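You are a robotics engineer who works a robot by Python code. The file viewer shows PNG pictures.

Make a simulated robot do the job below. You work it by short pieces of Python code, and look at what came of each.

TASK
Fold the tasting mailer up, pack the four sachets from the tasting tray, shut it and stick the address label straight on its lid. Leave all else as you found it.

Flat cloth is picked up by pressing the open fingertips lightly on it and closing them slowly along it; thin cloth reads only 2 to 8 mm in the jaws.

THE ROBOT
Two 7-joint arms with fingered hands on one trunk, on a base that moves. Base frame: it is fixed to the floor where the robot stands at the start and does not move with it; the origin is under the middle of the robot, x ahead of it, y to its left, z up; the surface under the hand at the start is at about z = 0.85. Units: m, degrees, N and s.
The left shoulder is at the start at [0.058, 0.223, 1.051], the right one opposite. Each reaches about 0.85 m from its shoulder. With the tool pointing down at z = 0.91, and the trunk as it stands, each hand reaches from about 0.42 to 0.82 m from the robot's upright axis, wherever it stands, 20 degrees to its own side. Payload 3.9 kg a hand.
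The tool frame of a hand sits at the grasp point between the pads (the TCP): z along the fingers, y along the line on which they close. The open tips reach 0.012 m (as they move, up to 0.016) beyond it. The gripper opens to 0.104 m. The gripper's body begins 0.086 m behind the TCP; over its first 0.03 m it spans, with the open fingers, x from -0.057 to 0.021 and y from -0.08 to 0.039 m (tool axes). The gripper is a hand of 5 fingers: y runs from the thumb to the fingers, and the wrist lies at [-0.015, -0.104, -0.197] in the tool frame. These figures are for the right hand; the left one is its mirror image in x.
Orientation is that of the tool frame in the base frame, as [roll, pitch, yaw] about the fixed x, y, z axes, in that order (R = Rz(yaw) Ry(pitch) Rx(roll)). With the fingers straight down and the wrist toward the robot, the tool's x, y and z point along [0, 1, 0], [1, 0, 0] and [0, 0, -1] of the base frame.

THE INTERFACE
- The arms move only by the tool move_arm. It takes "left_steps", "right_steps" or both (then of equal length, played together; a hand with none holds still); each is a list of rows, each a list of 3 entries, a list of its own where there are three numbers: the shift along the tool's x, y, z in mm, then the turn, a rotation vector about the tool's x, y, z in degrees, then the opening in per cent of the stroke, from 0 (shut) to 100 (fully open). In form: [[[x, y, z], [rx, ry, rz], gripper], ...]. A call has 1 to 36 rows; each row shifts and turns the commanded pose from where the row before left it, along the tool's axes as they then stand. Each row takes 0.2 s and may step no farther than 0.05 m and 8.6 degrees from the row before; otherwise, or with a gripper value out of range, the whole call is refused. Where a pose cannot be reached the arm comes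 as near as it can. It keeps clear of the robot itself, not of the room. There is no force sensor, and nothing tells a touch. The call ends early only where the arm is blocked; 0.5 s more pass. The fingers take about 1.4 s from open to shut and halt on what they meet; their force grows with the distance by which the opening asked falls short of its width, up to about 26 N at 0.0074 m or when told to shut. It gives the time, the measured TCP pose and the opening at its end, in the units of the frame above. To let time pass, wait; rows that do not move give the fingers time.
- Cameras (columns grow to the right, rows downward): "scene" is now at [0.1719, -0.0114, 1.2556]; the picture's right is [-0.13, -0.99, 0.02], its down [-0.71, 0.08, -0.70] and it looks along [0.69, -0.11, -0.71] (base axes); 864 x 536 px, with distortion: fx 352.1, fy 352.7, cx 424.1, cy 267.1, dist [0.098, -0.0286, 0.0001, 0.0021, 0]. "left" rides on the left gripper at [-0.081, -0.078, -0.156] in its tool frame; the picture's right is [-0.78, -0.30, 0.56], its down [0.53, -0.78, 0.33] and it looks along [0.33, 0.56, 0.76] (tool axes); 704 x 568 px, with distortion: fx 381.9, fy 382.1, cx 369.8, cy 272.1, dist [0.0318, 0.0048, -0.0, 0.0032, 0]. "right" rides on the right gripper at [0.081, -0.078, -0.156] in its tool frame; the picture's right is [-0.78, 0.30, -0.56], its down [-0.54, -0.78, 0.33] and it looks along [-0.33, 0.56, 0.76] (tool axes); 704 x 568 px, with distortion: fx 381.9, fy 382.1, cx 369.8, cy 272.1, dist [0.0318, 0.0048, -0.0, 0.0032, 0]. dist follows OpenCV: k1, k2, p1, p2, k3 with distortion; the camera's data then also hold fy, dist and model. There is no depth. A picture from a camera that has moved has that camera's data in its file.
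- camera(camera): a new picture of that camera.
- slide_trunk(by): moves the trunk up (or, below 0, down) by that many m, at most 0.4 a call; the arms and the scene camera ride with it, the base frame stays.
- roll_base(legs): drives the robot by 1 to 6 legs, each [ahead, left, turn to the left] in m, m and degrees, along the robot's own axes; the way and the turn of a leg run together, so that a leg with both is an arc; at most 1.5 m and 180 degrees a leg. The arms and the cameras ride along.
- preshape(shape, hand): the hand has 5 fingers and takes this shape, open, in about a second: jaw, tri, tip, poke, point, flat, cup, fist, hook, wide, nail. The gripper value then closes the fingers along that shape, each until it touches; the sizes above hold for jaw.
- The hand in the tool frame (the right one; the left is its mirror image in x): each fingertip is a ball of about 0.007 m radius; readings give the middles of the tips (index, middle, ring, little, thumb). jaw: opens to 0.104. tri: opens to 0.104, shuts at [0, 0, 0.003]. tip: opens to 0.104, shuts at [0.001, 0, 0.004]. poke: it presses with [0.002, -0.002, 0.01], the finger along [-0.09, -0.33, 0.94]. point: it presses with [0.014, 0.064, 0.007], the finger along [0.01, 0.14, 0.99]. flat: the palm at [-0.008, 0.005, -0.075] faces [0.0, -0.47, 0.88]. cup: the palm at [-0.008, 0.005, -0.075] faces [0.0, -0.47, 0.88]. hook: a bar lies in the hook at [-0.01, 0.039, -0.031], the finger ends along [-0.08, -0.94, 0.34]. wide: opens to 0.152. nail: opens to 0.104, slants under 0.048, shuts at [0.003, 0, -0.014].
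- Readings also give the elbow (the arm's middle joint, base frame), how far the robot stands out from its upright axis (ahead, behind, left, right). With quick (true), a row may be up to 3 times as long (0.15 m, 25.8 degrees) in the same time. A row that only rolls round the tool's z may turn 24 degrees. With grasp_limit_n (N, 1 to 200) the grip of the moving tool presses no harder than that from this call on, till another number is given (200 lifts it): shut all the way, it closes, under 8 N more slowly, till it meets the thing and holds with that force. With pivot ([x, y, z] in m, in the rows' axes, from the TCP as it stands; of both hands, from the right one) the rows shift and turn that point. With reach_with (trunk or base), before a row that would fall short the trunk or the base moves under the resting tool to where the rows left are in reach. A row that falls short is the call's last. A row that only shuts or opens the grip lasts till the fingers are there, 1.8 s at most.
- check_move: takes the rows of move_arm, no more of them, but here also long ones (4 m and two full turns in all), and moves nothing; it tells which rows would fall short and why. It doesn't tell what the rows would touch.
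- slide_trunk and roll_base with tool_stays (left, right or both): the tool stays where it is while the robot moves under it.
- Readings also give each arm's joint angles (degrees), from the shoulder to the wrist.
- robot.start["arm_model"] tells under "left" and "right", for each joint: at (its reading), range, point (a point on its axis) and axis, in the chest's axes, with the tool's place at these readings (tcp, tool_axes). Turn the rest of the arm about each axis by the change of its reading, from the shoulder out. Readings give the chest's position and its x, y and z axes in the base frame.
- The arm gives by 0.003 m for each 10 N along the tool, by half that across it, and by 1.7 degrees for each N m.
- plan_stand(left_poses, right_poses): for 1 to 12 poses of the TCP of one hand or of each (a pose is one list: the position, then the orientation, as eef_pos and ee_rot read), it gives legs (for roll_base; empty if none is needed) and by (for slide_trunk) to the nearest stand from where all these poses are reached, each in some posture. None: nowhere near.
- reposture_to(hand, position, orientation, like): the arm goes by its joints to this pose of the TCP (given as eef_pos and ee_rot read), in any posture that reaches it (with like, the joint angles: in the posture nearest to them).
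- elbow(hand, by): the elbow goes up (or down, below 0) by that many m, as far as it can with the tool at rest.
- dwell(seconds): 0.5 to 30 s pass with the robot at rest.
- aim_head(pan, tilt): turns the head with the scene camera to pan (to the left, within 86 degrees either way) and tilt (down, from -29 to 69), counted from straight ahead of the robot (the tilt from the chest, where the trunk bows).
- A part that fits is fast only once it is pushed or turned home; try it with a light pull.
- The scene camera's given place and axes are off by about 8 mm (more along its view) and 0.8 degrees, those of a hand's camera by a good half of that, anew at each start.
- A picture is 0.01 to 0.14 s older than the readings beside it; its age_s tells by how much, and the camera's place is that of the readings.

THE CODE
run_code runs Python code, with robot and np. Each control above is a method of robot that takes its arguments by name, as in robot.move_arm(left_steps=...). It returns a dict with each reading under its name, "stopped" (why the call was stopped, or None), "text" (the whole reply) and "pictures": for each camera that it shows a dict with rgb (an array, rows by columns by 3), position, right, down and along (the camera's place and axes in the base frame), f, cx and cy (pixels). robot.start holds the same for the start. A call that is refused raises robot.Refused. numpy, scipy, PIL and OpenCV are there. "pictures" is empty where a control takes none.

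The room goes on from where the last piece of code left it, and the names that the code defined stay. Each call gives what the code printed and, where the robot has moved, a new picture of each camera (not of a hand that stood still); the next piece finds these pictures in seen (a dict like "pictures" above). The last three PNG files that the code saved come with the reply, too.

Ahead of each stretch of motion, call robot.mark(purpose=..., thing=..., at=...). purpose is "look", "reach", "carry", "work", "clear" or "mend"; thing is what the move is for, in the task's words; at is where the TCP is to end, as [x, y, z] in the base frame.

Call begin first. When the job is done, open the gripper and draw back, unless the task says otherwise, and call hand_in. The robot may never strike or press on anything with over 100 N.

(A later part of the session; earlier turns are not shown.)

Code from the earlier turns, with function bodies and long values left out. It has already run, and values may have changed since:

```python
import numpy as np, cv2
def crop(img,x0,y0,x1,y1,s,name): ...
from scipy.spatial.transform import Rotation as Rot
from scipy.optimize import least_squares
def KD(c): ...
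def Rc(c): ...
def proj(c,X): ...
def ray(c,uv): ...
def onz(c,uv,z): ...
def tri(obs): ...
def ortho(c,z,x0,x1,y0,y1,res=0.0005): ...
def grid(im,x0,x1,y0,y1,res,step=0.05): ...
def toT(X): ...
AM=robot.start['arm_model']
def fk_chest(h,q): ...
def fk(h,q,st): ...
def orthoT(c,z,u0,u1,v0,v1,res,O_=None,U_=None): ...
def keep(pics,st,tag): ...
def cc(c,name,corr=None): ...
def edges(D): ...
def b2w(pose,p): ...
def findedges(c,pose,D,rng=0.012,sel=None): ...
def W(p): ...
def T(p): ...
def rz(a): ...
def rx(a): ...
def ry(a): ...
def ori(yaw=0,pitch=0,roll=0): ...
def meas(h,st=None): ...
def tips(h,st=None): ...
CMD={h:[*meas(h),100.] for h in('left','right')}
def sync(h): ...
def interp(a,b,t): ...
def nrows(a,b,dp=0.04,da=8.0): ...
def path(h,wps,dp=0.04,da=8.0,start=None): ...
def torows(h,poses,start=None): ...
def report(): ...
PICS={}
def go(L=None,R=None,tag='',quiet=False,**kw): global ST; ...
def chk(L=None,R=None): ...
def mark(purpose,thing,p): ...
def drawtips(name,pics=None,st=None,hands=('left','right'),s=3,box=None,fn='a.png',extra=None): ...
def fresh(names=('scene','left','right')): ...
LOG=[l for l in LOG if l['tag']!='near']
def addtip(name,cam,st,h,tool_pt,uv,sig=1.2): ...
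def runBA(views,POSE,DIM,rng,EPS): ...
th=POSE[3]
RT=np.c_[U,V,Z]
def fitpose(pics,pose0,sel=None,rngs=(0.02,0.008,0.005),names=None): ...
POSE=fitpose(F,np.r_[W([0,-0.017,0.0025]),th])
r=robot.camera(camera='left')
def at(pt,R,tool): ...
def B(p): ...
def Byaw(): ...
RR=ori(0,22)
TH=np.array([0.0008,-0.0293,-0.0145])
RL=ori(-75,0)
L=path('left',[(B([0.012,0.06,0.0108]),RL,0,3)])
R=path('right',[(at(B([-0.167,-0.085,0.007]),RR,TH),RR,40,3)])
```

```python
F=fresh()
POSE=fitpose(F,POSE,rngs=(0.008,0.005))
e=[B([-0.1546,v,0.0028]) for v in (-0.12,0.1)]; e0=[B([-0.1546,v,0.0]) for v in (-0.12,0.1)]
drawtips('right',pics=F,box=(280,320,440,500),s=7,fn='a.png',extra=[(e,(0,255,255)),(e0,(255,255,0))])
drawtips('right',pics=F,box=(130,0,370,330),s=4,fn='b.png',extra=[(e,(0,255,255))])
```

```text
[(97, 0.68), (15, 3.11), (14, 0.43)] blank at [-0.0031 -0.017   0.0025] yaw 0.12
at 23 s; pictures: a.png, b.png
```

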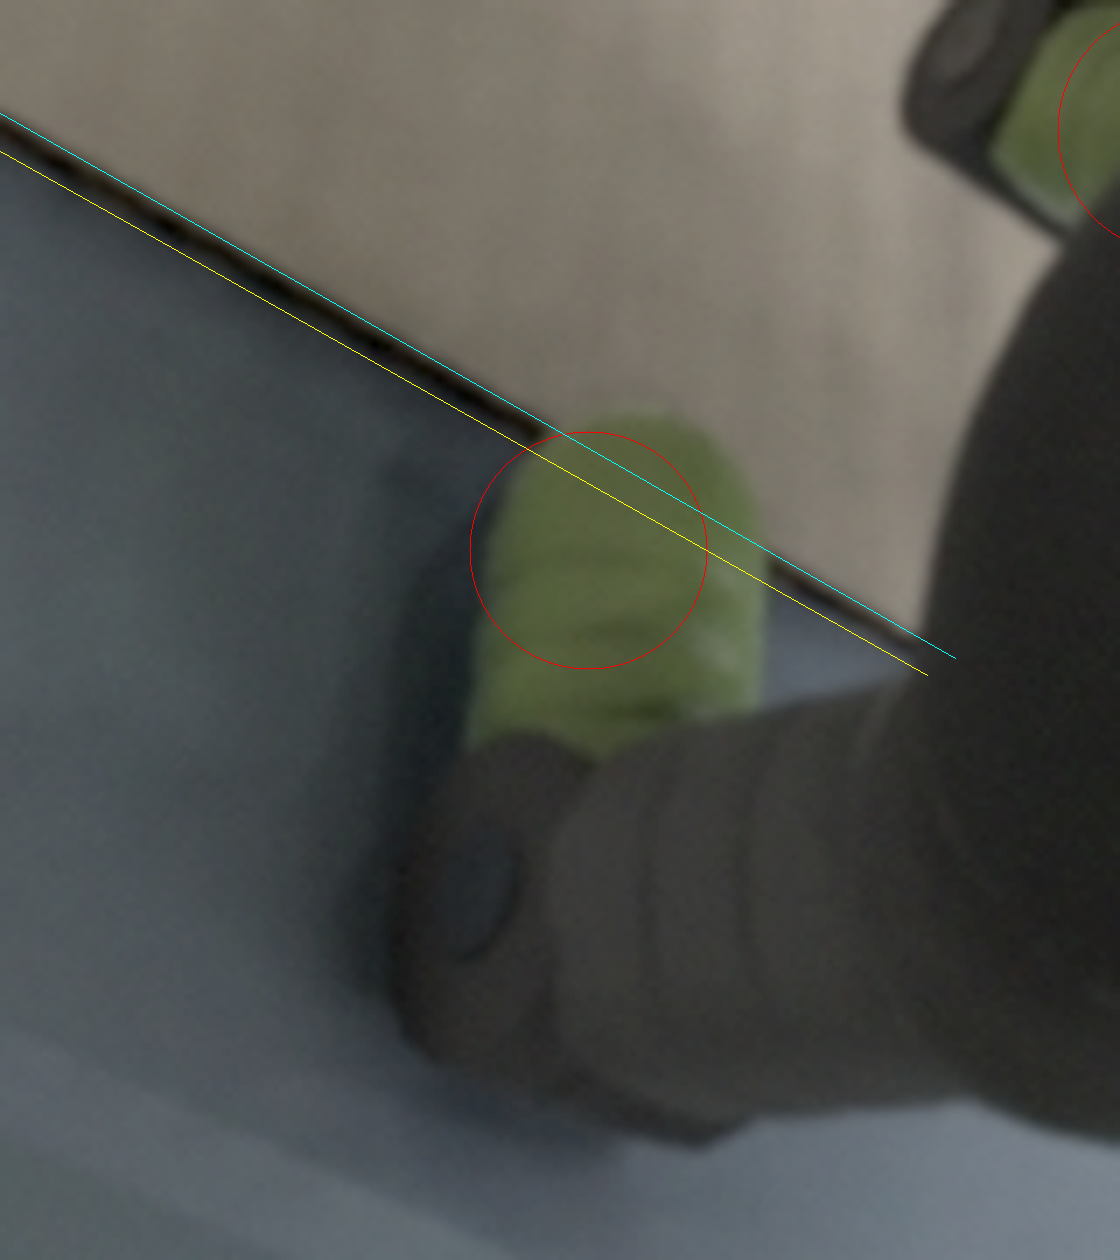

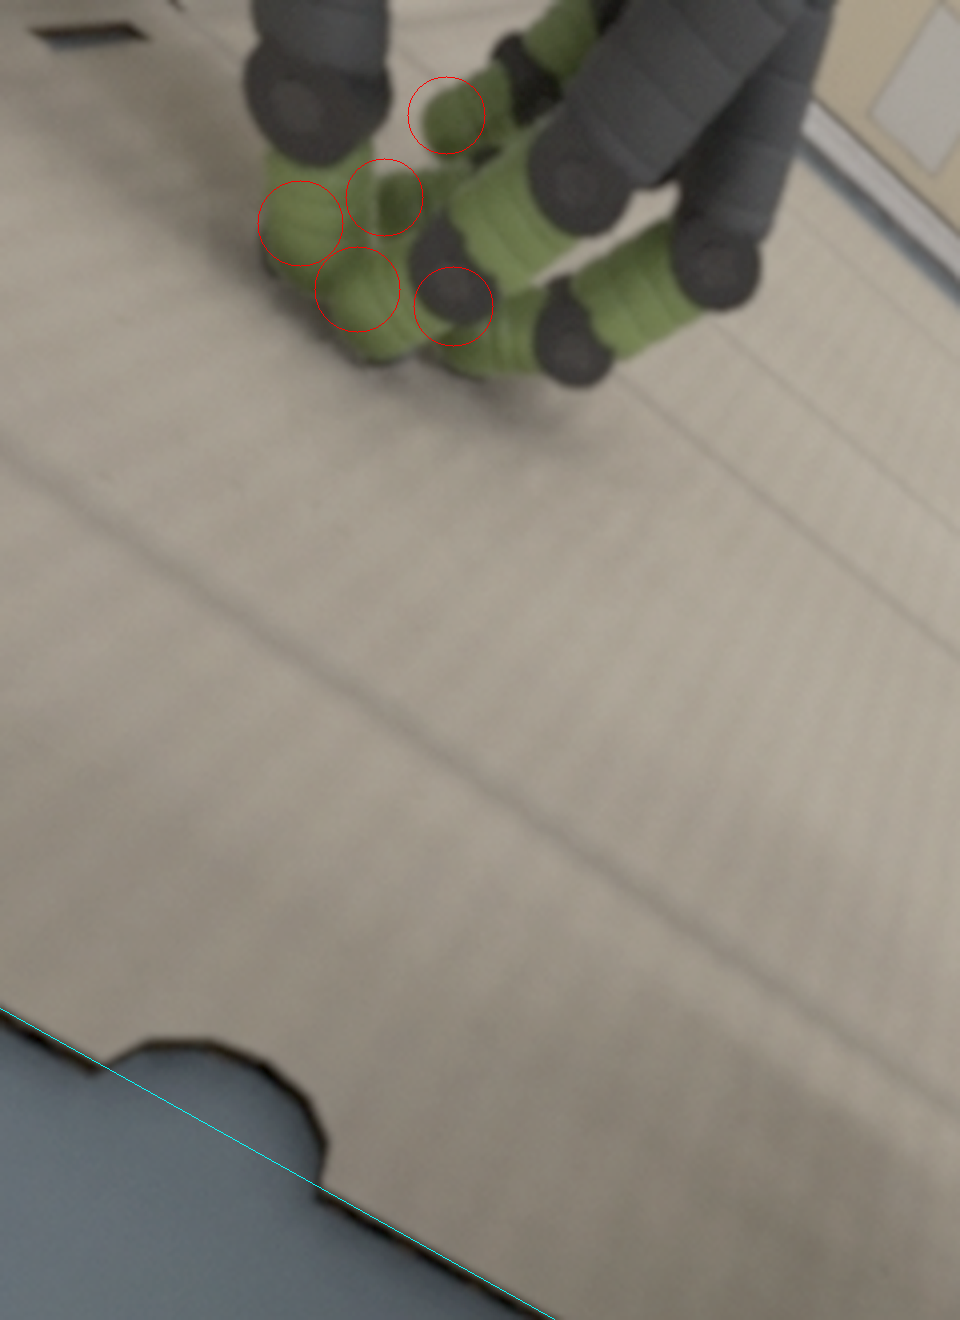

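```python
ln={l['name']:l for l in LOG if l['tag']=='near'}
X,e=tri([(cc(ln['scene']['cam'],'scene'),np.array([70+1163/3-.5,260+398/3-.5])),(cc(ln['right']['cam'],'right'),np.array([357,453.]))])
p,R=meas('right',ln['right']['st']); ip=R.T@(T(X)-p); print('IP tool',np.round(ip,4),e)
X,e=tri([(cc(ln['scene']['cam'],'scene'),np.array([70+1136/3-.5,260+364/3-.5])),(cc(ln['right']['cam'],'right'),np.array([368.5,396.5]))])
tb=R.T@(T(X)-p); print('tip tool',np.round(tb,4),e); d=tb-ip; print(d,np.linalg.norm(d))
p,R=meas('right'); print('now',p+R@ip,p+R@tb)
```

```text
IP tool [-0.003  -0.049  -0.0145] [array([ 0., -0.]), array([-0.2,  0. ])]
tip tool [ 0.0007 -0.0285 -0.0154] [array([ 0.2, -0.5]), array([-1.6,  0.5])]
[ 0.00370899  0.02042037 -0.00095726] 0.020776540014684815
now [-0.18791979 -0.10630799  0.00145808] [-0.16931512 -0.10252632  0.00989787]
at 23 s; pictures: none, as the robot has not moved
```

```python
RR=ori(0,8)
mark("work","front wall of the mailer",at(B([-0.156,-0.085,0.007]),RR,TH))
R=path('right',[(at(B([-0.166,-0.085,0.0075]),RR,TH),RR,40,2),(at(B([-0.156,-0.085,0.007]),RR,TH),RR,40,4)])
go(R=R)
F=fresh()
drawtips('right',pics=F,box=(240,280,440,500),s=6,fn='a.png',extra=[(e0,(255,255,0)),([B([-0.1546,v,0.0028]) for v in (-0.12,0.1)],(0,255,255))])
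```

```text
t 25.0
left jaw p [0.0072 0.0423 0.0146] err mm [-1.8 -0.7  3.8] rot [ 0.1  0.1 -0.2] w 0.0 elbow [-0.31  0.19  0.2 ] q [52.7, 32.4, -39.2, 61.3, 82.2, -78.7, -64.5]
   tips tool [[-6.3, 2.4, 3.8], [11.9, 5.2, 2.5], [27.6, 3.1, 1.1], [43.0, 6.5, -11.9], [2.8, 3.0, 0.2]]
   tips bench [[1.8, 38.3, 10.8], [20.1, 40.4, 12.1], [34.7, 46.6, 13.5], [50.4, 47.3, 26.6], [10.7, 40.1, 14.4]]
right nail p [-0.1291 -0.1044 -0.0027] err mm [-1.2 -1.3  0.6] rot [ 0.3 -0.2 -0.1] w 0.041 elbow [-0.22 -0.4   0.28] q [77.8, 0.9, -110.4, 98.2, -150.3, 85.8, -68.9]
   tips tool [[1.0, 26.4, -13.0], [-9.2, -2.9, -46.3], [-24.4, -7.1, -54.9], [-35.8, -8.3, -62.6], [2.4, -30.1, -16.3]]
   tips bench [[-104.7, -103.3, 13.7], [-138.1, -113.5, 42.8], [-143.4, -128.7, 50.8], [-145.6, -140.0, 58.3], [-161.1, -102.1, 9.4]]
at 25 s; pictures: scene, right, a.png
```

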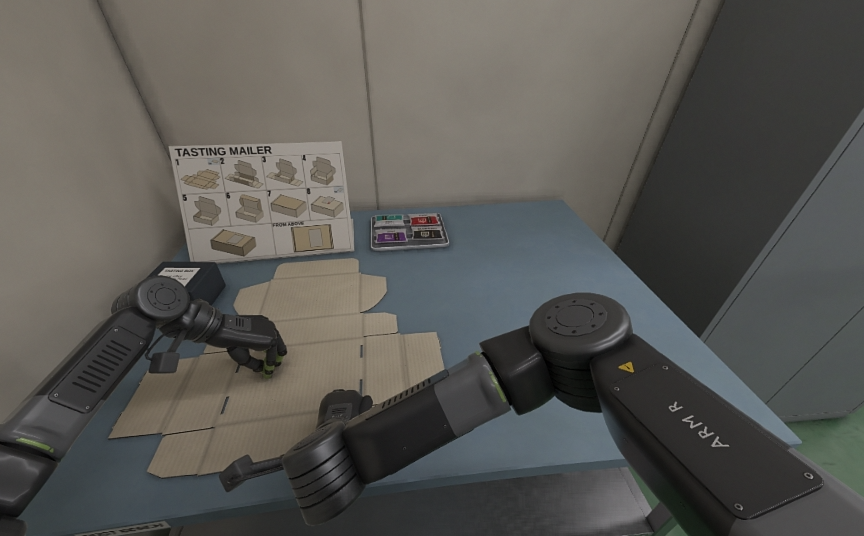

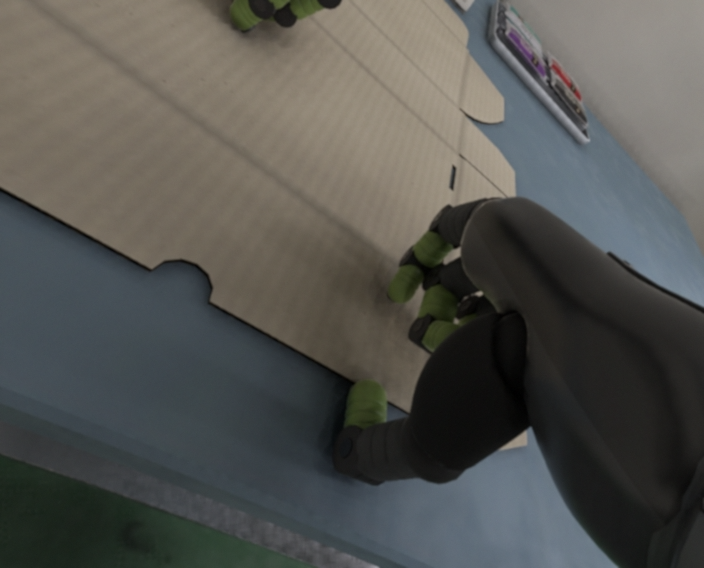

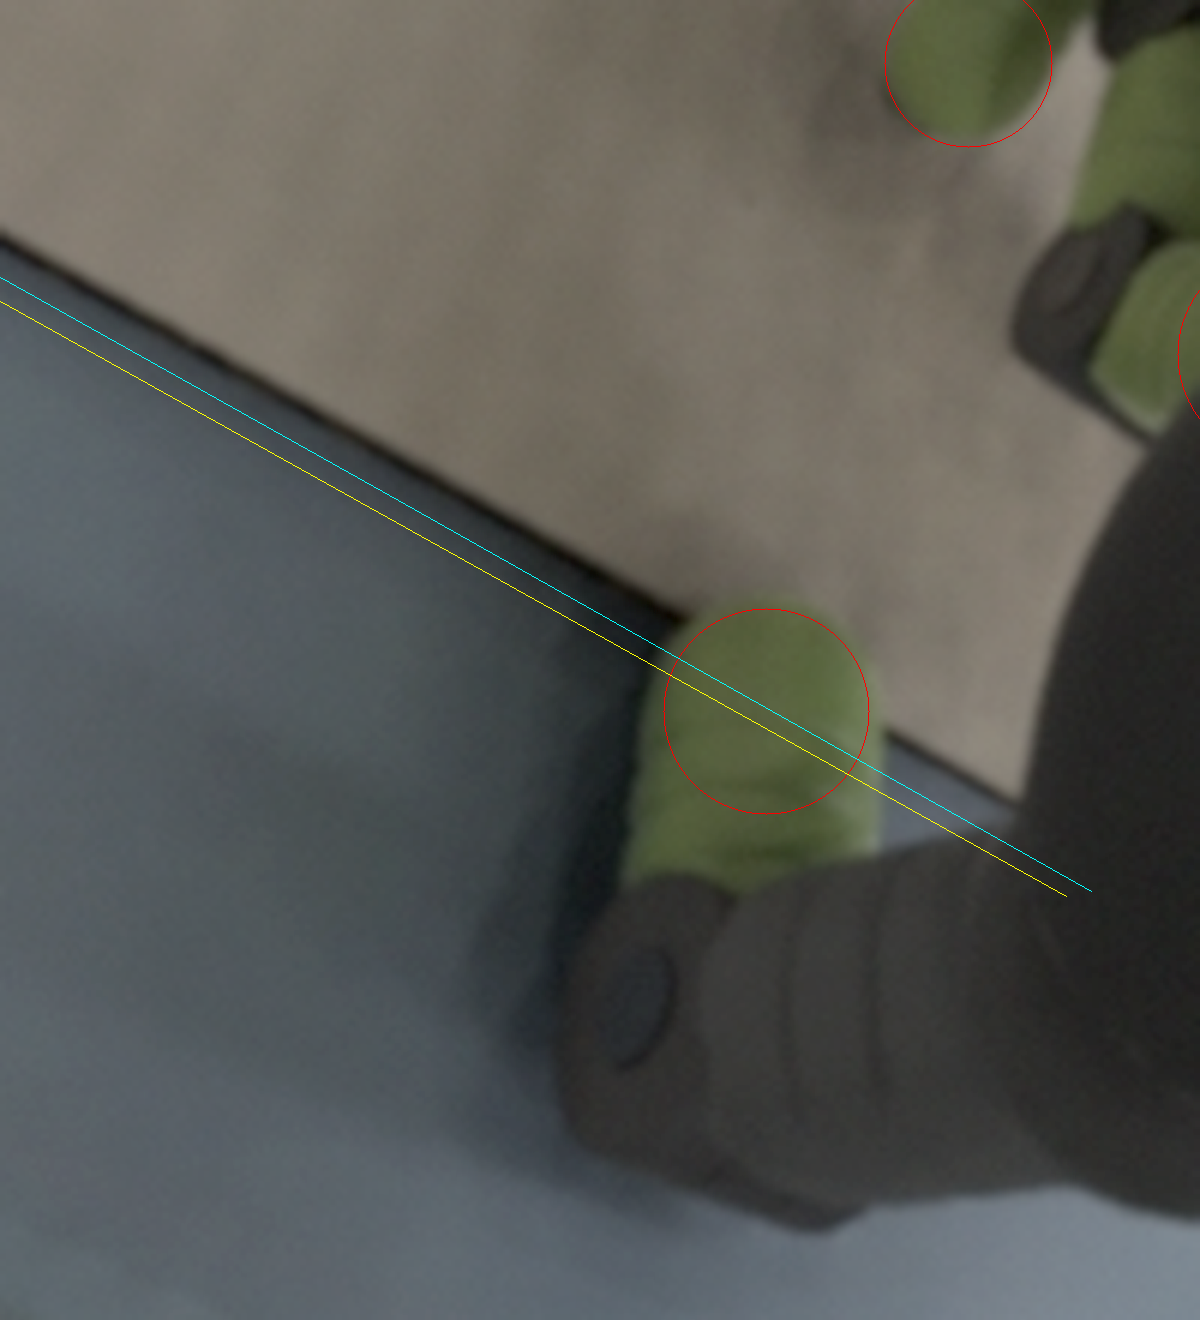

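```python
POSE=fitpose(F,POSE,rngs=(0.012,0.008,0.005),sel=lambda p:p[0]>-0.085)
e0=[B([-0.1546,v,0.0]) for v in (-0.12,0.1)]
drawtips('right',pics=F,box=(0,150,440,500),s=3,fn='a.png',extra=[(e0,(255,255,0)),([B([-0.1546,v,0.0028]) for v in (-0.12,0.1)],(0,255,255))])
print(B([-0.1546,-0.085,0]))
```

```text
[(70, 0.45), (22, 2.49), (14, 0.55)] blank at [-0.0014 -0.0162  0.0025] yaw 0.64
[-0.15503288 -0.10297151  0.        ]
at 25 s; pictures: a.png
```

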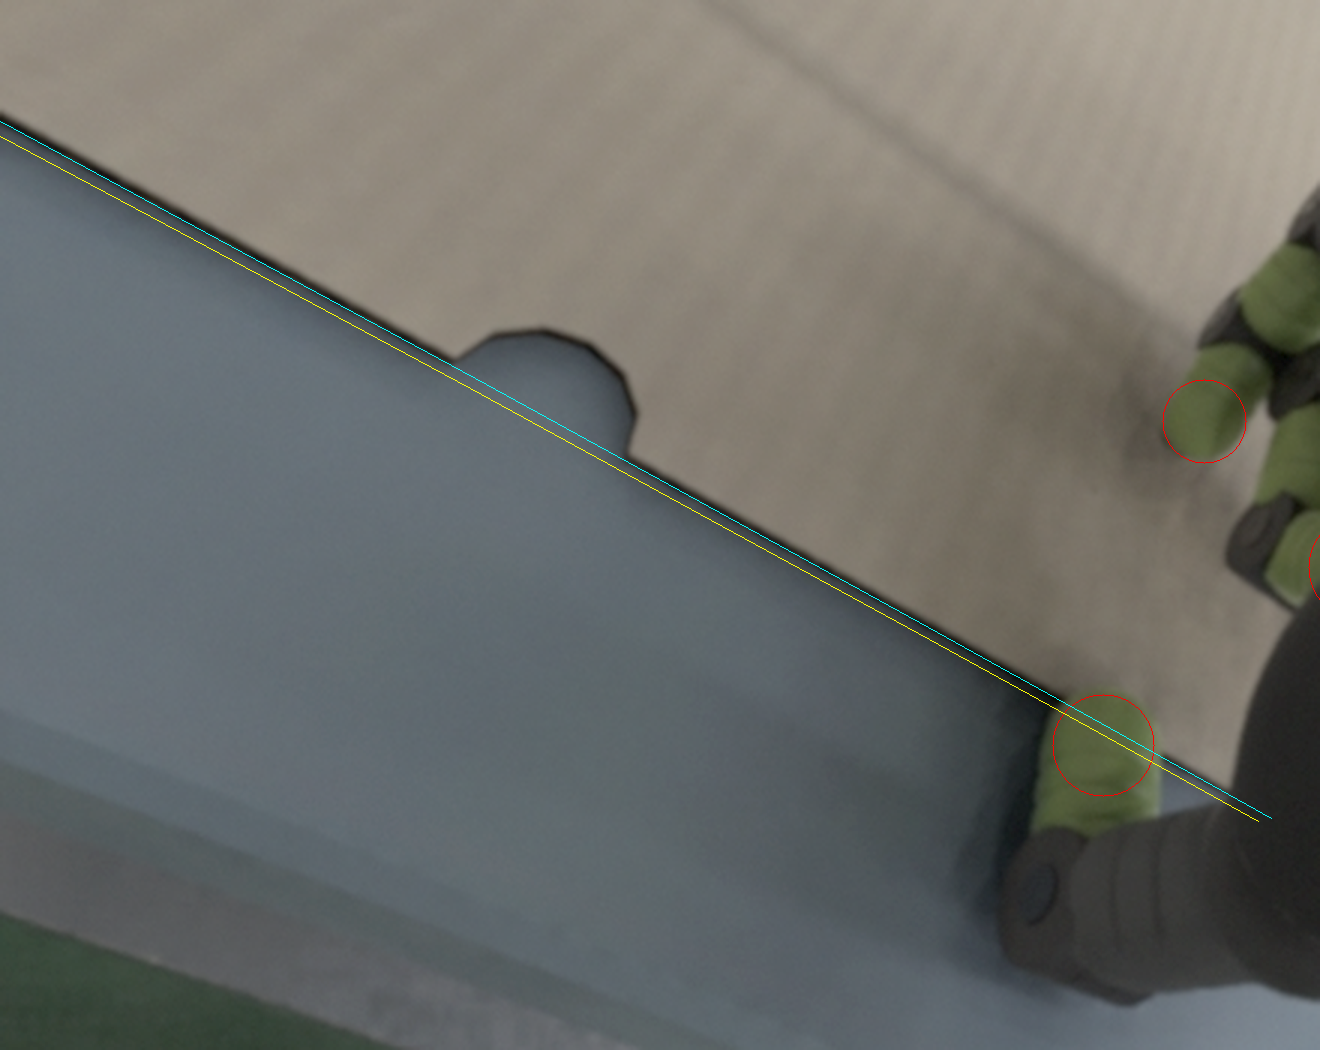

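```python
wps=[]
for ph,adv in ((2,0.0008),(5,0.0015),(9,0.002),(14,0.0025),(19,0.003)):
    a=np.radians(ph)
    wps.append((at(B([-0.080-0.0746*np.cos(a)-0.0041+adv,-0.085,0.0075+0.0746*np.sin(a)]),RR,TH),RR,40,1))
mark("work","front wall of the mailer",wps[-1][0])
go(R=path('right',wps))
```

```text
t 26.5
left jaw p [0.0087 0.0419 0.0141] err mm [-0.3 -1.1  3.3] rot [ 0.1  0.2 -0.2] w 0.0 elbow [-0.31  0.19  0.2 ] q [52.7, 32.6, -39.1, 61.6, 82.2, -78.6, -64.4]
   tips tool [[-6.3, 2.4, 3.8], [9.9, 6.4, 3.8], [27.6, 3.1, 1.1], [43.0, 6.5, -11.9], [2.8, 3.0, 0.2]]
   tips bench [[3.3, 38.0, 10.3], [20.0, 38.4, 10.3], [36.2, 46.2, 13.1], [51.9, 46.9, 26.1], [12.2, 39.8, 13.9]]
right nail p [-0.1202 -0.1063  0.0213] err mm [ 0.9 -2.5 -0.2] rot [-0.1 -0.2 -0.1] w 0.0409 elbow [-0.21 -0.41  0.29] q [80.4, 1.7, -108.6, 99.6, -148.2, 86.7, -70.2]
   tips tool [[1.0, 26.4, -13.0], [-9.2, -2.9, -46.3], [-24.4, -7.1, -54.9], [-35.8, -8.3, -62.6], [1.3, -28.2, -15.0]]
   tips bench [[-95.8, -105.2, 37.9], [-129.5, -115.3, 66.8], [-134.9, -130.5, 74.7], [-137.2, -141.9, 82.2], [-150.2, -105.0, 32.2]]
at 26 s; pictures: scene, right
```

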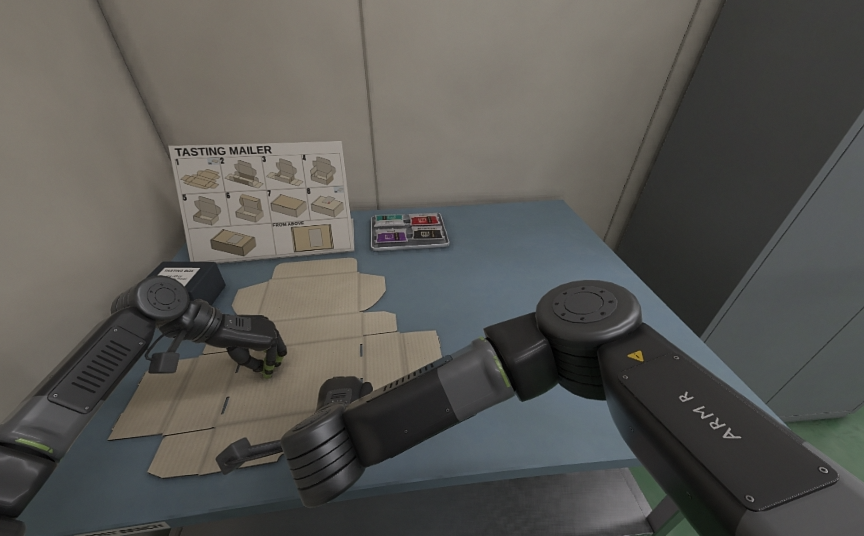

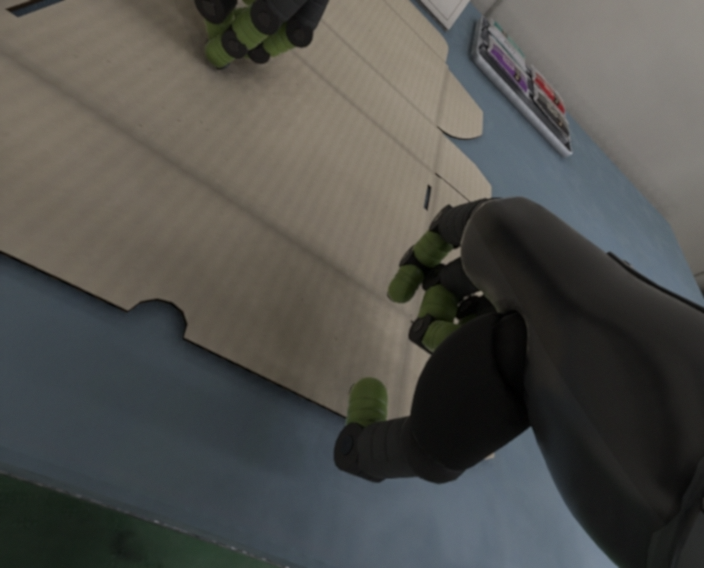

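```python
F=fresh()
POSE=fitpose(F,POSE,rngs=(0.012,0.008,0.005))
for nm,uv in (('right',[[5,474],[200,528],[340,562]]),('scene',[[100,524],[400,490],[600,463],[790,446]])):
    print(nm,np.round(T(onz(cc(F[nm],nm),uv,0.85)),4))
for yaw in (20,35):
    Ra=ori(yaw,28)
    Rr=path('right',[(at([-0.27,-0.22,0.04],Ra,TH),Ra,40),(at([-0.255,-0.22,-0.011],Ra,TH),Ra,40),(at([-0.225,-0.21,-0.011],Ra,TH),Ra,40)])
    chk(R=Rr)
```

```text
[(86, 0.67), (23, 2.77), (17, 0.64)] blank at [ 0.0009 -0.0166  0.0025] yaw 1.43
right [[-0.2072 -0.0137  0.    ]
 [-0.2053 -0.0711  0.    ]
 [-0.2009 -0.1284  0.    ]]
scene [[-0.1997  0.2043  0.    ]
 [-0.218  -0.1951  0.    ]
 [-0.2143 -0.5038  0.    ]
 [-0.2159 -0.8089  0.    ]]
right hand would fall short: row 4, 5, 6 (row 4: joint 3, 5 at its end (1 is at the shoulder); short by 0.031 m and 6.0 degrees; another posture of the arm reaches the last pose; with reach_with the robot looks for a place from which the rows are in reach)
right fingertips at the last pose, as now bent (base frame): [[0.312, -0.12, 0.863], [0.269, -0.129, 0.879], [0.261, -0.145, 0.884], [0.257, -0.156, 0.89], [0.262, -0.12, 0.839]]
right hand would fall short: row 4, 5, 6, 7, 8 (row 4: joint 3, 5 at its end (1 is at the shoulder); short by 0.012 m and 3.0 degrees; another posture of the arm reaches the last pose; with reach_with the robot looks for a place from which the rows are in reach)
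right fingertips at the last pose, as now bent (base frame): [[0.31, -0.107, 0.863], [0.271, -0.127, 0.879], [0.268, -0.144, 0.884], [0.267, -0.156, 0.89], [0.262, -0.119, 0.839]]
at 26 s; pictures: scene
```

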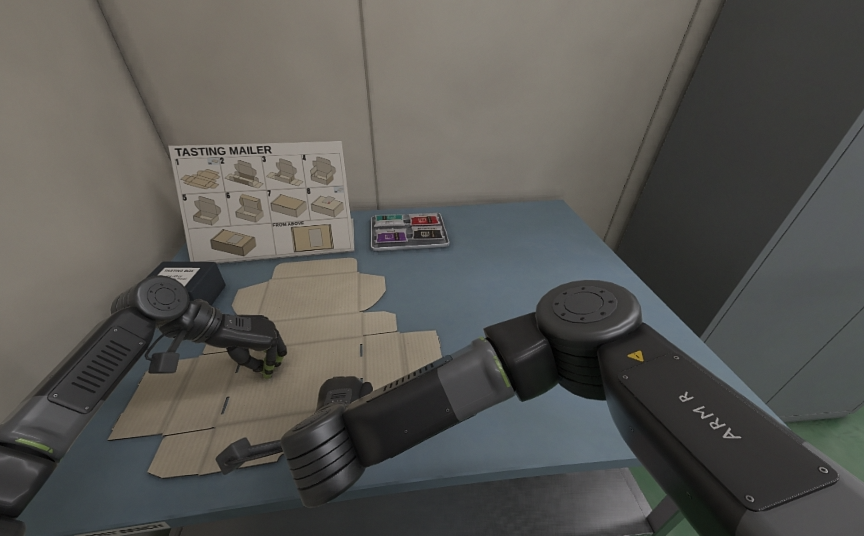

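```python
mark("reach","tasting mailer",[0.01,0.085,0.0])
go(L=path('left',[(CMD['left'][0]+[0,0.0,0.012],None,0,1),([0.06,0.08,0.06],ori(-78,0),100,3)]),R=path('right',[(CMD['right'][0]+[0,-0.06,0.03],ori(15,15),40,4)]),quiet=True)
ST=robot.preshape(shape='wide',hand='left'); CMD['left'][2]=100
def roll(legs,**kw):
    global ST
    old={h:meas(h) for h in CMD}
    r=robot.roll_base(legs=legs,**kw); ST=r; PICS.update(r['pictures'])
    if r['stopped']: print('STOPPED',r['stopped'],r['text'][:600])
    for h in CMD: sync(h)
    print('robot',np.round(T(np.r_[r['robot x, y, heading'][:2],0.85]),3),r['robot x, y, heading'][2]-np.degrees(th),r['stands out'])
roll([[-0.13,0,0]]); report()
```

```text
robot [-0.681 -0.194  0.   ] -0.07624787980942216 [0.679, 0.352, 0.435, 0.369]
left wide p [-0.0736  0.0816  0.0588] err mm [0. 0. 0.] rot [0. 0. 0.] w 0.1518 elbow [-0.39  0.16  0.26] q [68.1, 25.8, -39.6, 34.3, 82.4, -86.1, -80.2]
   tips tool [[-5.5, 83.5, -13.5], [9.7, 82.5, -12.4], [28.5, 83.6, -17.1], [45.8, 77.6, -37.7], [-0.8, -83.2, -15.6]]
   tips bench [[-61.3, -1.1, 72.3], [-46.7, 3.1, 71.2], [-28.1, 6.0, 75.9], [-12.4, 15.5, 96.4], [-92.0, 162.8, 74.4]]
right nail p [-0.2522 -0.167   0.0497] err mm [0. 0. 0.] rot [0. 0. 0.] w 0.0409 elbow [-0.35 -0.5   0.33] q [86.9, 17.2, -114.9, 117.2, -160.7, 76.8, -73.9]
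   tips tool [[1.0, 26.4, -13.0], [-9.2, -2.9, -46.3], [-24.4, -7.1, -54.9], [-35.8, -8.3, -62.6], [1.3, -28.2, -15.0]]
   tips bench [[-231.1, -160.2, 69.1], [-264.2, -179.6, 93.7], [-266.4, -195.8, 101.0], [-266.5, -207.6, 108.2], [-282.6, -173.8, 56.8]]
at 31 s; pictures: scene, right, left
```

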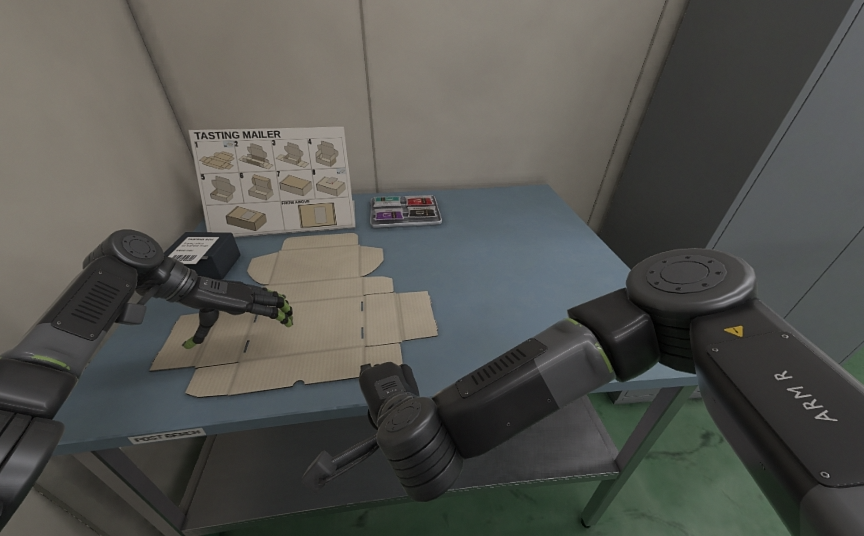

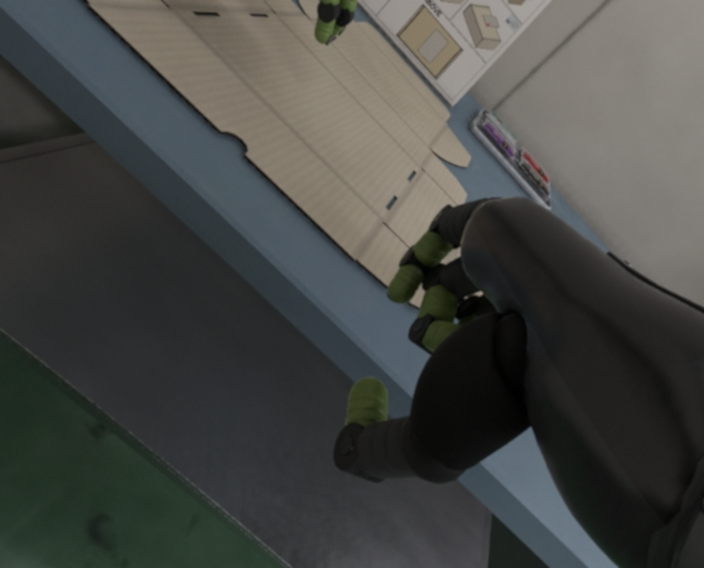

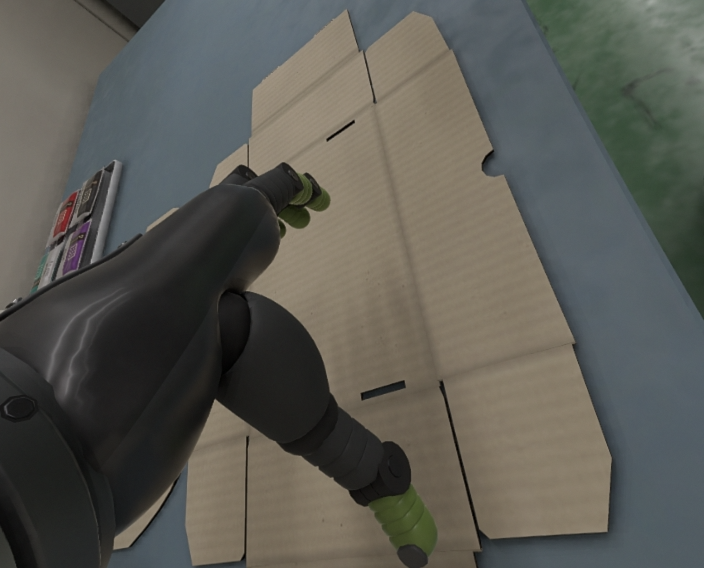

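```python
F=fresh(); POSE=fitpose(F,POSE,rngs=(0.012,0.008,0.005))
RL=ori(-72,1)
p0=B([0.012,0.095,-0.0085])
L=path('left',[(p0+[0,0,0.025],RL,100,3),(p0,RL,100,3)])
Ra=ori(20,28)
R=path('right',[(at([-0.285,-0.21,0.01],Ra,TH),Ra,40,6)])
chk(L,R)
mark("reach","tasting mailer",p0)
go(L,R)
```

```text
[(107, 0.5), (77, 1.18), (27, 0.31)] blank at [ 0.0021 -0.016   0.0025] yaw 1.31
left hand would fall short: row 1, 2, 3, 5 (row 1: the arm is stretched; short by 0.011 m and 1.0 degrees; the last pose is in reach with the trunk moved by -0.3 m; with reach_with the robot looks for a place from which the rows are in reach)
right hand would fall short: row 3, 4, 5, 6 (row 3: joint 3, 5 at its end (1 is at the shoulder); short by 0.005 m and 2.0 degrees; another posture of the arm reaches the last pose; with reach_with the robot looks for a place from which the rows are in reach)
left fingertips at the last pose, as now bent (base frame): [[0.575, -0.015, 0.857], [0.592, -0.015, 0.856], [0.609, -0.017, 0.86], [0.628, -0.011, 0.881], [0.588, 0.151, 0.856]]
right fingertips at the last pose, as now bent (base frame): [[0.255, -0.097, 0.886], [0.213, -0.107, 0.901], [0.205, -0.122, 0.907], [0.201, -0.133, 0.912], [0.206, -0.097, 0.861]]
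STOPPED None
time_s: 31.9
left_eef_pos: [0.5252, 0.0947, 0.9003]
left_ee_rot: [179.9, 0.2, -7.2]
left_gripper_width: 0.1518
left_shape: wide
left_fingertips: [[-0.0055, 0.0835, -0.0135], [0.0097, 0.0825, -0.0124], [0.0285, 0.0836, -0.0171], [0.0458, 0.0776, -0.0377], [-0.0008, -0.0832, -0.0156]]
left_joint angles: [78.2, 16.8, -40.7, 7.4, 81.0, -83.6, -93.1]
left_elbow: [0.2544, 0.2281, 1.1485]
left hand out of reach, approached as far as the arm can: row 1 (row 1: the arm is stretched; short by 0.011 m and 1.0 degrees)
right_eef_pos: [0.2474, -0.0729, 0.8928]
right_ee_rot: [162.9, 0.3, 84.8]
right_gripper_width: 0.0409
right_shape: nail
right_fingertips: [[0.001, 0.0264, -0.013], [-0.0092, -0.0029, -0.0463], [-0.0244, -0.0071, -0.0549], [-0.0358, -0.0083, -0.0626], [0.0013, -0.0282, -0.015]]
right_joint angles: [90.8, 16.0, -121.1, 118.5, -163.3, 75.5, -67.3]
right_elbow: [0.0486, -0.3373, 1.1942]
l
t 31.9
left wide p [-0.0537  0.0823  0.0503] err mm [-65.6   3.1  58.8] rot [ 0.9 -0.2  4.5] w 0.1518 elbow [-0.35  0.11  0.3 ] q [78.2, 16.8, -40.7, 7.4, 81.0, -83.6, -93.1]
   tips tool [[-5.5, 83.5, -13.5], [9.7, 82.5, -12.4], [28.5, 83.6, -17.1], [45.8, 77.6, -37.7], [-0.8, -83.2, -15.6]]
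   tips bench [[-39.5, -0.1, 64.0], [-24.9, 4.4, 62.8], [-6.4, 7.8, 67.4], [9.1, 17.7, 88.0], [-73.9, 163.1, 65.8]]
right nail p [-0.2542 -0.1727  0.0428] err mm [-0.2 26.9 31.8] rot [10.9 -2.   4. ] w 0.0409 elbow [-0.35 -0.49  0.34] q [90.8, 16.0, -121.1, 118.5, -163.3, 75.5, -67.3]
   tips tool [[1.0, 26.4, -13.0], [-9.2, -2.9, -46.3], [-24.4, -7.1, -54.9], [-35.8, -8.3, -62.6], [1.3, -28.2, -15.0]]
   tips bench [[-233.9, -165.9, 63.0], [-267.6, -185.8, 86.2], [-269.8, -202.1, 93.3], [-270.1, -214.0, 100.4], [-284.8, -179.8, 48.8]]
at 32 s; pictures: scene, right, left
```

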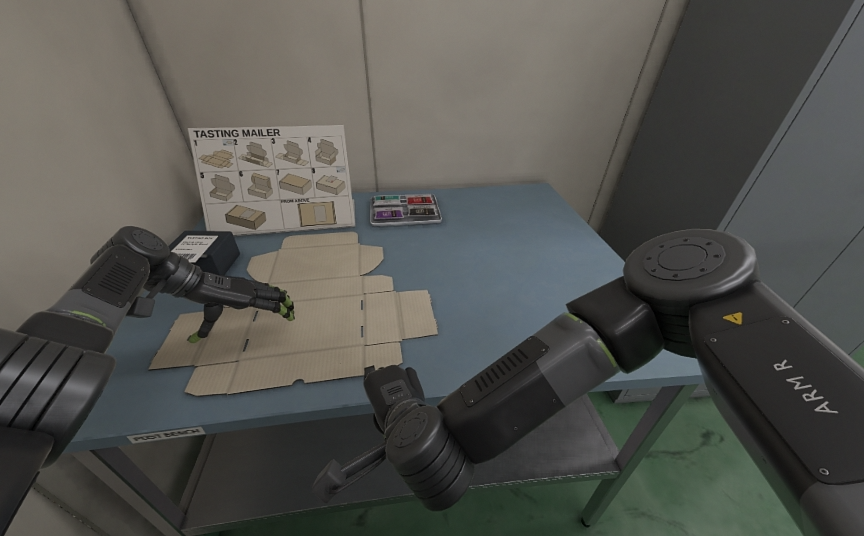

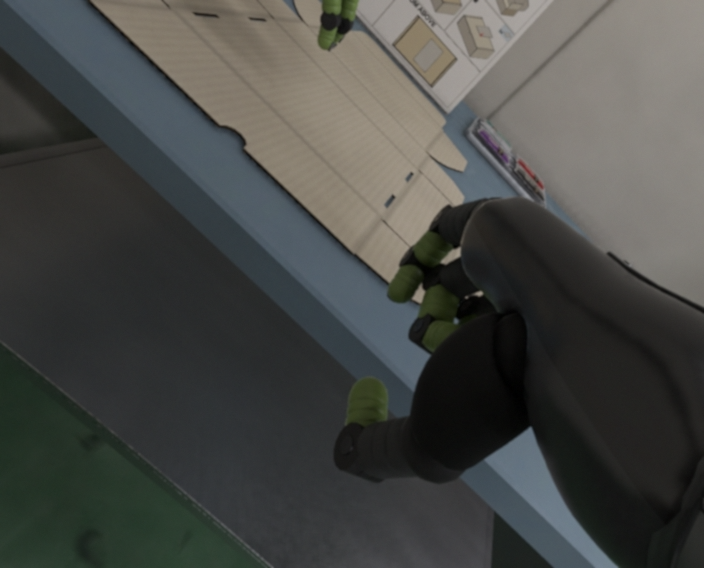

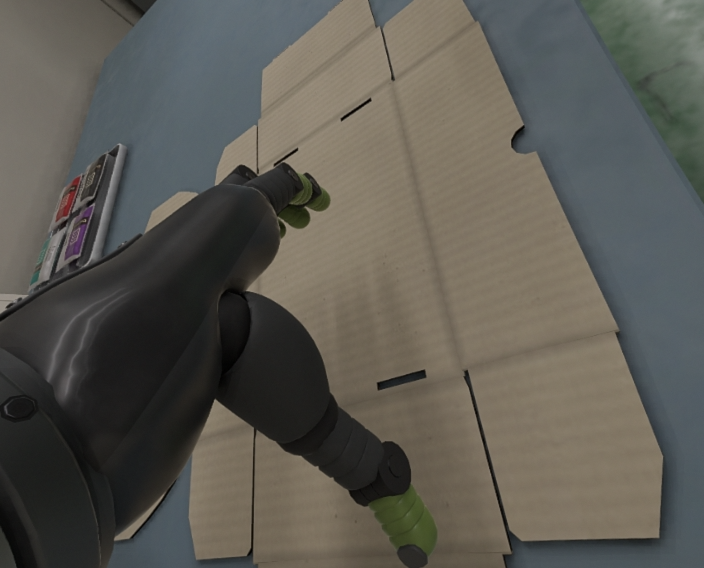

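```python
sync('left');sync('right')
def ik(h,p,R,q0,st=None,dchest=np.zeros(3),w=0.0,qn=None):
    st=ST if st is None else st
    C=np.array(st['chest axes']).T; c=np.array(st['chest position'])+RT@dchest
    pc=C.T@(W(p)-c); Rc_=C.T@RT@R; lim=np.array(AM[h]['range'],float)
    mid=lim.mean(1); half=(lim[:,1]-lim[:,0])/2
    def f(q):
        pp,RR_,pts,_=fk_chest(h,q)
        return np.r_[(pp-pc)*1000,np.degrees(Rot.from_matrix(Rc_.T@RR_).as_rotvec())*5,0.3*((q-mid)/half)**3]
    s=least_squares(f,np.clip(q0,lim[:,0]+.1,lim[:,1]-.1),bounds=(lim[:,0],lim[:,1]),max_nfev=60)
    pts=fk_chest(h,s.x)[2]@C.T+c
    return s.x,np.linalg.norm(s.fun[:6]),T(pts[3]),T(pts[5]),float((half-abs(s.x-mid)).min())
def post(h,p,R,n=12,**kw):
    rs=np.random.RandomState(0); lim=np.array(AM[h]['range'],float); out=[]
    for i in range(n):
        q0=np.array(ST[h+'_joint angles']) if i==0 else rs.uniform(lim[:,0],lim[:,1])*0.7+0.3*lim.mean(1)
        q,e,el,wr,m=ik(h,p,R,q0,**kw)
        if e<2 and not any(abs(q-o).max()<15 for o in out):
            out.append(q); print('  ',np.round(q),'margin',round(m),'elbow',np.round(el,2),'wrist',np.round(wr,2))
    if not out: print('   none')
for h in CMD:
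    p,R,pts=fk(h,ST[h+'_joint angles'],ST); print(h,np.round(T(pts),3).tolist(),np.linalg.norm(pts[3]-pts[1]),np.linalg.norm(pts[5]-pts[3]))
for yaw,pit in ((20,28),(40,28),(0,28)):
    Ra=ori(yaw,pit); print(yaw,pit); post('right',at([-0.235,-0.21,-0.01],Ra,TH),Ra)
for yaw in (-72,-50,-30):
    print(yaw); post('left',B([0.0,0.06,-0.008]),ori(yaw,1))
```

```text
left [[-0.667, -0.042, 0.355], [-0.667, 0.027, 0.355], [-0.576, 0.056, 0.334], [-0.355, 0.11, 0.299], [-0.266, 0.144, 0.273], [-0.066, 0.187, 0.248], [-0.058, 0.154, 0.204]] 0.328247162855461 0.3029704587423533
right [[-0.666, -0.35, 0.355], [-0.666, -0.419, 0.355], [-0.571, -0.446, 0.355], [-0.346, -0.492, 0.343], [-0.352, -0.406, 0.295], [-0.404, -0.23, 0.201], [-0.361, -0.218, 0.169]] 0.32818580969628636 0.30309487024989107
20 28
   [ 18.  18. -47. 108. -13. -50.  41.] margin 36 elbow [-0.56 -0.51  0.06] wrist [-0.37 -0.28  0.12]
   [ 41.  30. -77. 108. -15. -57.  73.] margin 36 elbow [-0.47 -0.56  0.13] wrist [-0.37 -0.28  0.12]
   [  6.   3. -30. 108.  -9. -47.  15.] margin 26 elbow [-0.62 -0.43  0.03] wrist [-0.37 -0.28  0.12]
   [ -0. -10. -18. 108.  -4. -45.  -7.] margin 13 elbow [-0.65 -0.35  0.03] wrist [-0.37 -0.28  0.12]
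40 28
   [  24.   26.  -50.  105. -164.   36. -159.] margin 0 elbow [-0.54 -0.55  0.08] wrist [-0.34 -0.32  0.12]
   [ 28.  29. -55. 105.  13. -35.  28.] margin 39 elbow [-0.52 -0.56  0.1 ] wrist [-0.34 -0.32  0.12]
   [  68.   35. -107.  105.  -16.  -36.   94.] margin 39 elbow [-0.41 -0.59  0.24] wrist [-0.34 -0.32  0.12]
   [  9.   7. -24. 105.  26. -46. -17.] margin 30 elbow [-0.6  -0.45  0.03] wrist [-0.34 -0.32  0.12]
0 28
   [  93.    1. -142.  105. -164.   83.  -37.] margin 0 elbow [-0.34 -0.41  0.35] wrist [-0.39 -0.23  0.12]
   [ 22.  14. -57. 105. -31. -71.  64.] margin 37 elbow [-0.54 -0.48  0.06] wrist [-0.39 -0.23  0.12]
   [  7.   0. -37. 105. -38. -59.  44.] margin 23 elbow [-0.61 -0.41  0.03] wrist [-0.39 -0.23  0.12]
   [ 44.  22. -82. 105. -19. -81.  86.] margin 34 elbow [-0.45 -0.52  0.13] wrist [-0.39 -0.23  0.12]
-72
   none
-50
   none
-30
   [ 68.  24. -66.  36.  83. -46. -29.] margin 34 elbow [-0.38  0.14  0.24] wrist [-0.09  0.11  0.19]
   [ 70.  24. -72.  36. -91.  44. 152.] margin 20 elbow [-0.38  0.14  0.25] wrist [-0.09  0.11  0.19]
   [ 72.  -9.  81.  36. 142.  61. 110.] margin 14 elbow [-0.36 -0.01  0.25] wrist [-0.09  0.11  0.19]
   [ 60.  16. -28.  36.  53. -57. -34.] margin 34 elbow [-0.39  0.11  0.21] wrist [-0.09  0.11  0.19]
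   [ 58.   3.  17.  36.  15. -65. -48.] margin 26 elbow [-0.38  0.05  0.19] wrist [-0.09  0.11  0.19]
   [ 83.  -8. 118.  36. 112.  51. 102.] margin 15 elbow [-0.34  0.    0.3 ] wrist [-0.09  0.11  0.19]
at 32 s; pictures: none, as the robot has not moved
```

```python
Ra=ori(20,28); pa=at([-0.36,-0.23,0.06],Ra,TH)
q1,e,el,wr,m=ik('right',pa,Ra,np.array([41,30,-77,108,-15,-57,73.])); print(np.round(q1),e,el,wr)
q0=np.array(ST['right_joint angles'])
for t in np.linspace(0,1,11):
    p,R,pts=fk('right',q0*(1-t)+q1*t,ST); p=T(p); R=RT.T@R
    print(round(t,1),'tcp',np.round(p,2),'cam',np.round(p+R@[0.081,-0.078,-0.156],2),'wrist',np.round(T(pts[5]),2),'elbow',np.round(T(pts[3]),2))
```

```text
[ 27.  34. -71. 137. -20. -77.  62.] 0.0009233303661260419 [-0.53568922 -0.5865665   0.10504036] [-0.49758917 -0.29698672  0.18603228]
0.0 tcp [-0.26 -0.17  0.04] cam [-0.39 -0.13  0.17] wrist [-0.4  -0.23  0.2 ] elbow [-0.35 -0.49  0.34]
0.1 tcp [-0.36 -0.13  0.01] cam [-0.41 -0.12  0.19] wrist [-0.42 -0.23  0.2 ] elbow [-0.35 -0.5   0.31]
0.2 tcp [-0.45 -0.08  0.03] cam [-0.4  -0.13  0.21] wrist [-0.43 -0.23  0.2 ] elbow [-0.36 -0.51  0.28]
0.3 tcp [-0.51 -0.04  0.09] cam [-0.39 -0.14  0.21] wrist [-0.45 -0.23  0.19] elbow [-0.37 -0.52  0.25]
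0.4 tcp [-0.52 -0.02  0.17] cam [-0.38 -0.16  0.18] wrist [-0.46 -0.23  0.19] elbow [-0.39 -0.53  0.22]
0.5 tcp [-0.49 -0.02  0.23] cam [-0.39 -0.17  0.15] wrist [-0.46 -0.24  0.19] elbow [-0.41 -0.54  0.19]
0.6 tcp [-0.43 -0.04  0.26] cam [-0.42 -0.18  0.13] wrist [-0.47 -0.25  0.19] elbow [-0.43 -0.55  0.17]
0.7 tcp [-0.36 -0.08  0.25] cam [-0.46 -0.18  0.12] wrist [-0.48 -0.26  0.19] elbow [-0.45 -0.56  0.15]
0.8 tcp [-0.32 -0.12  0.2 ] cam [-0.49 -0.18  0.13] wrist [-0.48 -0.27  0.19] elbow [-0.48 -0.57  0.13]
0.9 tcp [-0.31 -0.17  0.13] cam [-0.5  -0.18  0.15] wrist [-0.49 -0.28  0.19] elbow [-0.51 -0.58  0.12]
1.0 tcp [-0.33 -0.22  0.06] cam [-0.49 -0.19  0.16] wrist [-0.5  -0.3   0.19] elbow [-0.54 -0.59  0.11]
at 32 s; pictures: none, as the robot has not moved
```

```python
Rs=ori(50,28); ps=np.array([-0.25,-0.26,0.11])
q0,e,el,wr,m=ik('right',ps,Rs,np.array(ST['right_joint angles'])); print(np.round(q0),e,el,wr)
Re=ori(35,28); pe=np.array([-0.26,-0.24,0.09])
q1,e,el,wr,m=ik('right',pe,Re,np.array([41,30,-77,108,-15,-57,73.])); print(np.round(q1),e,el,wr)
for t in np.linspace(0,1,11):
    p,R,pts=fk('right',q0*(1-t)+q1*t,ST); p=T(p); R=RT.T@R
    print(round(t,1),'tcp',np.round(p,2),'cam',np.round(p+R@[0.081,-0.078,-0.156],2),'wrist',np.round(T(pts[5]),2),'elbow',np.round(T(pts[3]),2))
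chk(R=path('right',[(ps,Rs,40)]))
```

```text
[  60.   57.  -78.  124. -146.   27. -142.] 0.0015554632477473762 [-0.49417    -0.68080938  0.2569163 ] [-0.35732525 -0.41123821  0.23514096]
[ 39.  45. -62. 130.  10. -51.  50.] 0.00044251419056636014 [-0.50935261 -0.63818609  0.1678522 ] [-0.40279581 -0.35839127  0.21507619]
0.0 tcp [-0.25 -0.26  0.11] cam [-0.4  -0.32  0.21] wrist [-0.36 -0.41  0.24] elbow [-0.49 -0.68  0.26]
0.1 tcp [-0.3  -0.21  0.14] cam [-0.4  -0.31  0.27] wrist [-0.36 -0.4   0.23] elbow [-0.49 -0.68  0.25]
0.2 tcp [-0.32 -0.18  0.19] cam [-0.37 -0.33  0.31] wrist [-0.37 -0.4   0.23] elbow [-0.49 -0.67  0.24]
0.3 tcp [-0.32 -0.17  0.24] cam [-0.32 -0.35  0.31] wrist [-0.37 -0.39  0.23] elbow [-0.49 -0.67  0.23]
0.4 tcp [-0.3  -0.18  0.28] cam [-0.28 -0.38  0.28] wrist [-0.38 -0.39  0.22] elbow [-0.49 -0.66  0.22]
0.5 tcp [-0.26 -0.21  0.3 ] cam [-0.27 -0.38  0.23] wrist [-0.38 -0.38  0.22] elbow [-0.5  -0.66  0.21]
0.6 tcp [-0.23 -0.23  0.28] cam [-0.29 -0.37  0.17] wrist [-0.38 -0.38  0.22] elbow [-0.5  -0.66  0.2 ]
0.7 tcp [-0.21 -0.25  0.24] cam [-0.33 -0.34  0.13] wrist [-0.39 -0.37  0.22] elbow [-0.5  -0.65  0.19]
0.8 tcp [-0.2  -0.25  0.19] cam [-0.38 -0.31  0.13] wrist [-0.39 -0.37  0.22] elbow [-0.5  -0.65  0.19]
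0.9 tcp [-0.22 -0.25  0.14] cam [-0.41 -0.28  0.15] wrist [-0.4  -0.36  0.22] elbow [-0.51 -0.64  0.18]
1.0 tcp [-0.26 -0.24  0.09] cam [-0.42 -0.26  0.19] wrist [-0.4  -0.36  0.22] elbow [-0.51 -0.64  0.17]
right hand would fall short: row 1, 2, 3, 4, 5 (row 1: joint 3, 5 at its end (1 is at the shoulder); short by 0.01 m and 4.0 degrees; another posture of the arm reaches the last pose; with reach_with the robot looks for a place from which the rows are in reach)
right fingertips at the last pose, as now bent (base frame): [[0.236, -0.147, 0.985], [0.204, -0.176, 1.001], [0.206, -0.194, 1.006], [0.208, -0.206, 1.012], [0.193, -0.171, 0.961]]
at 32 s; pictures: scene
```

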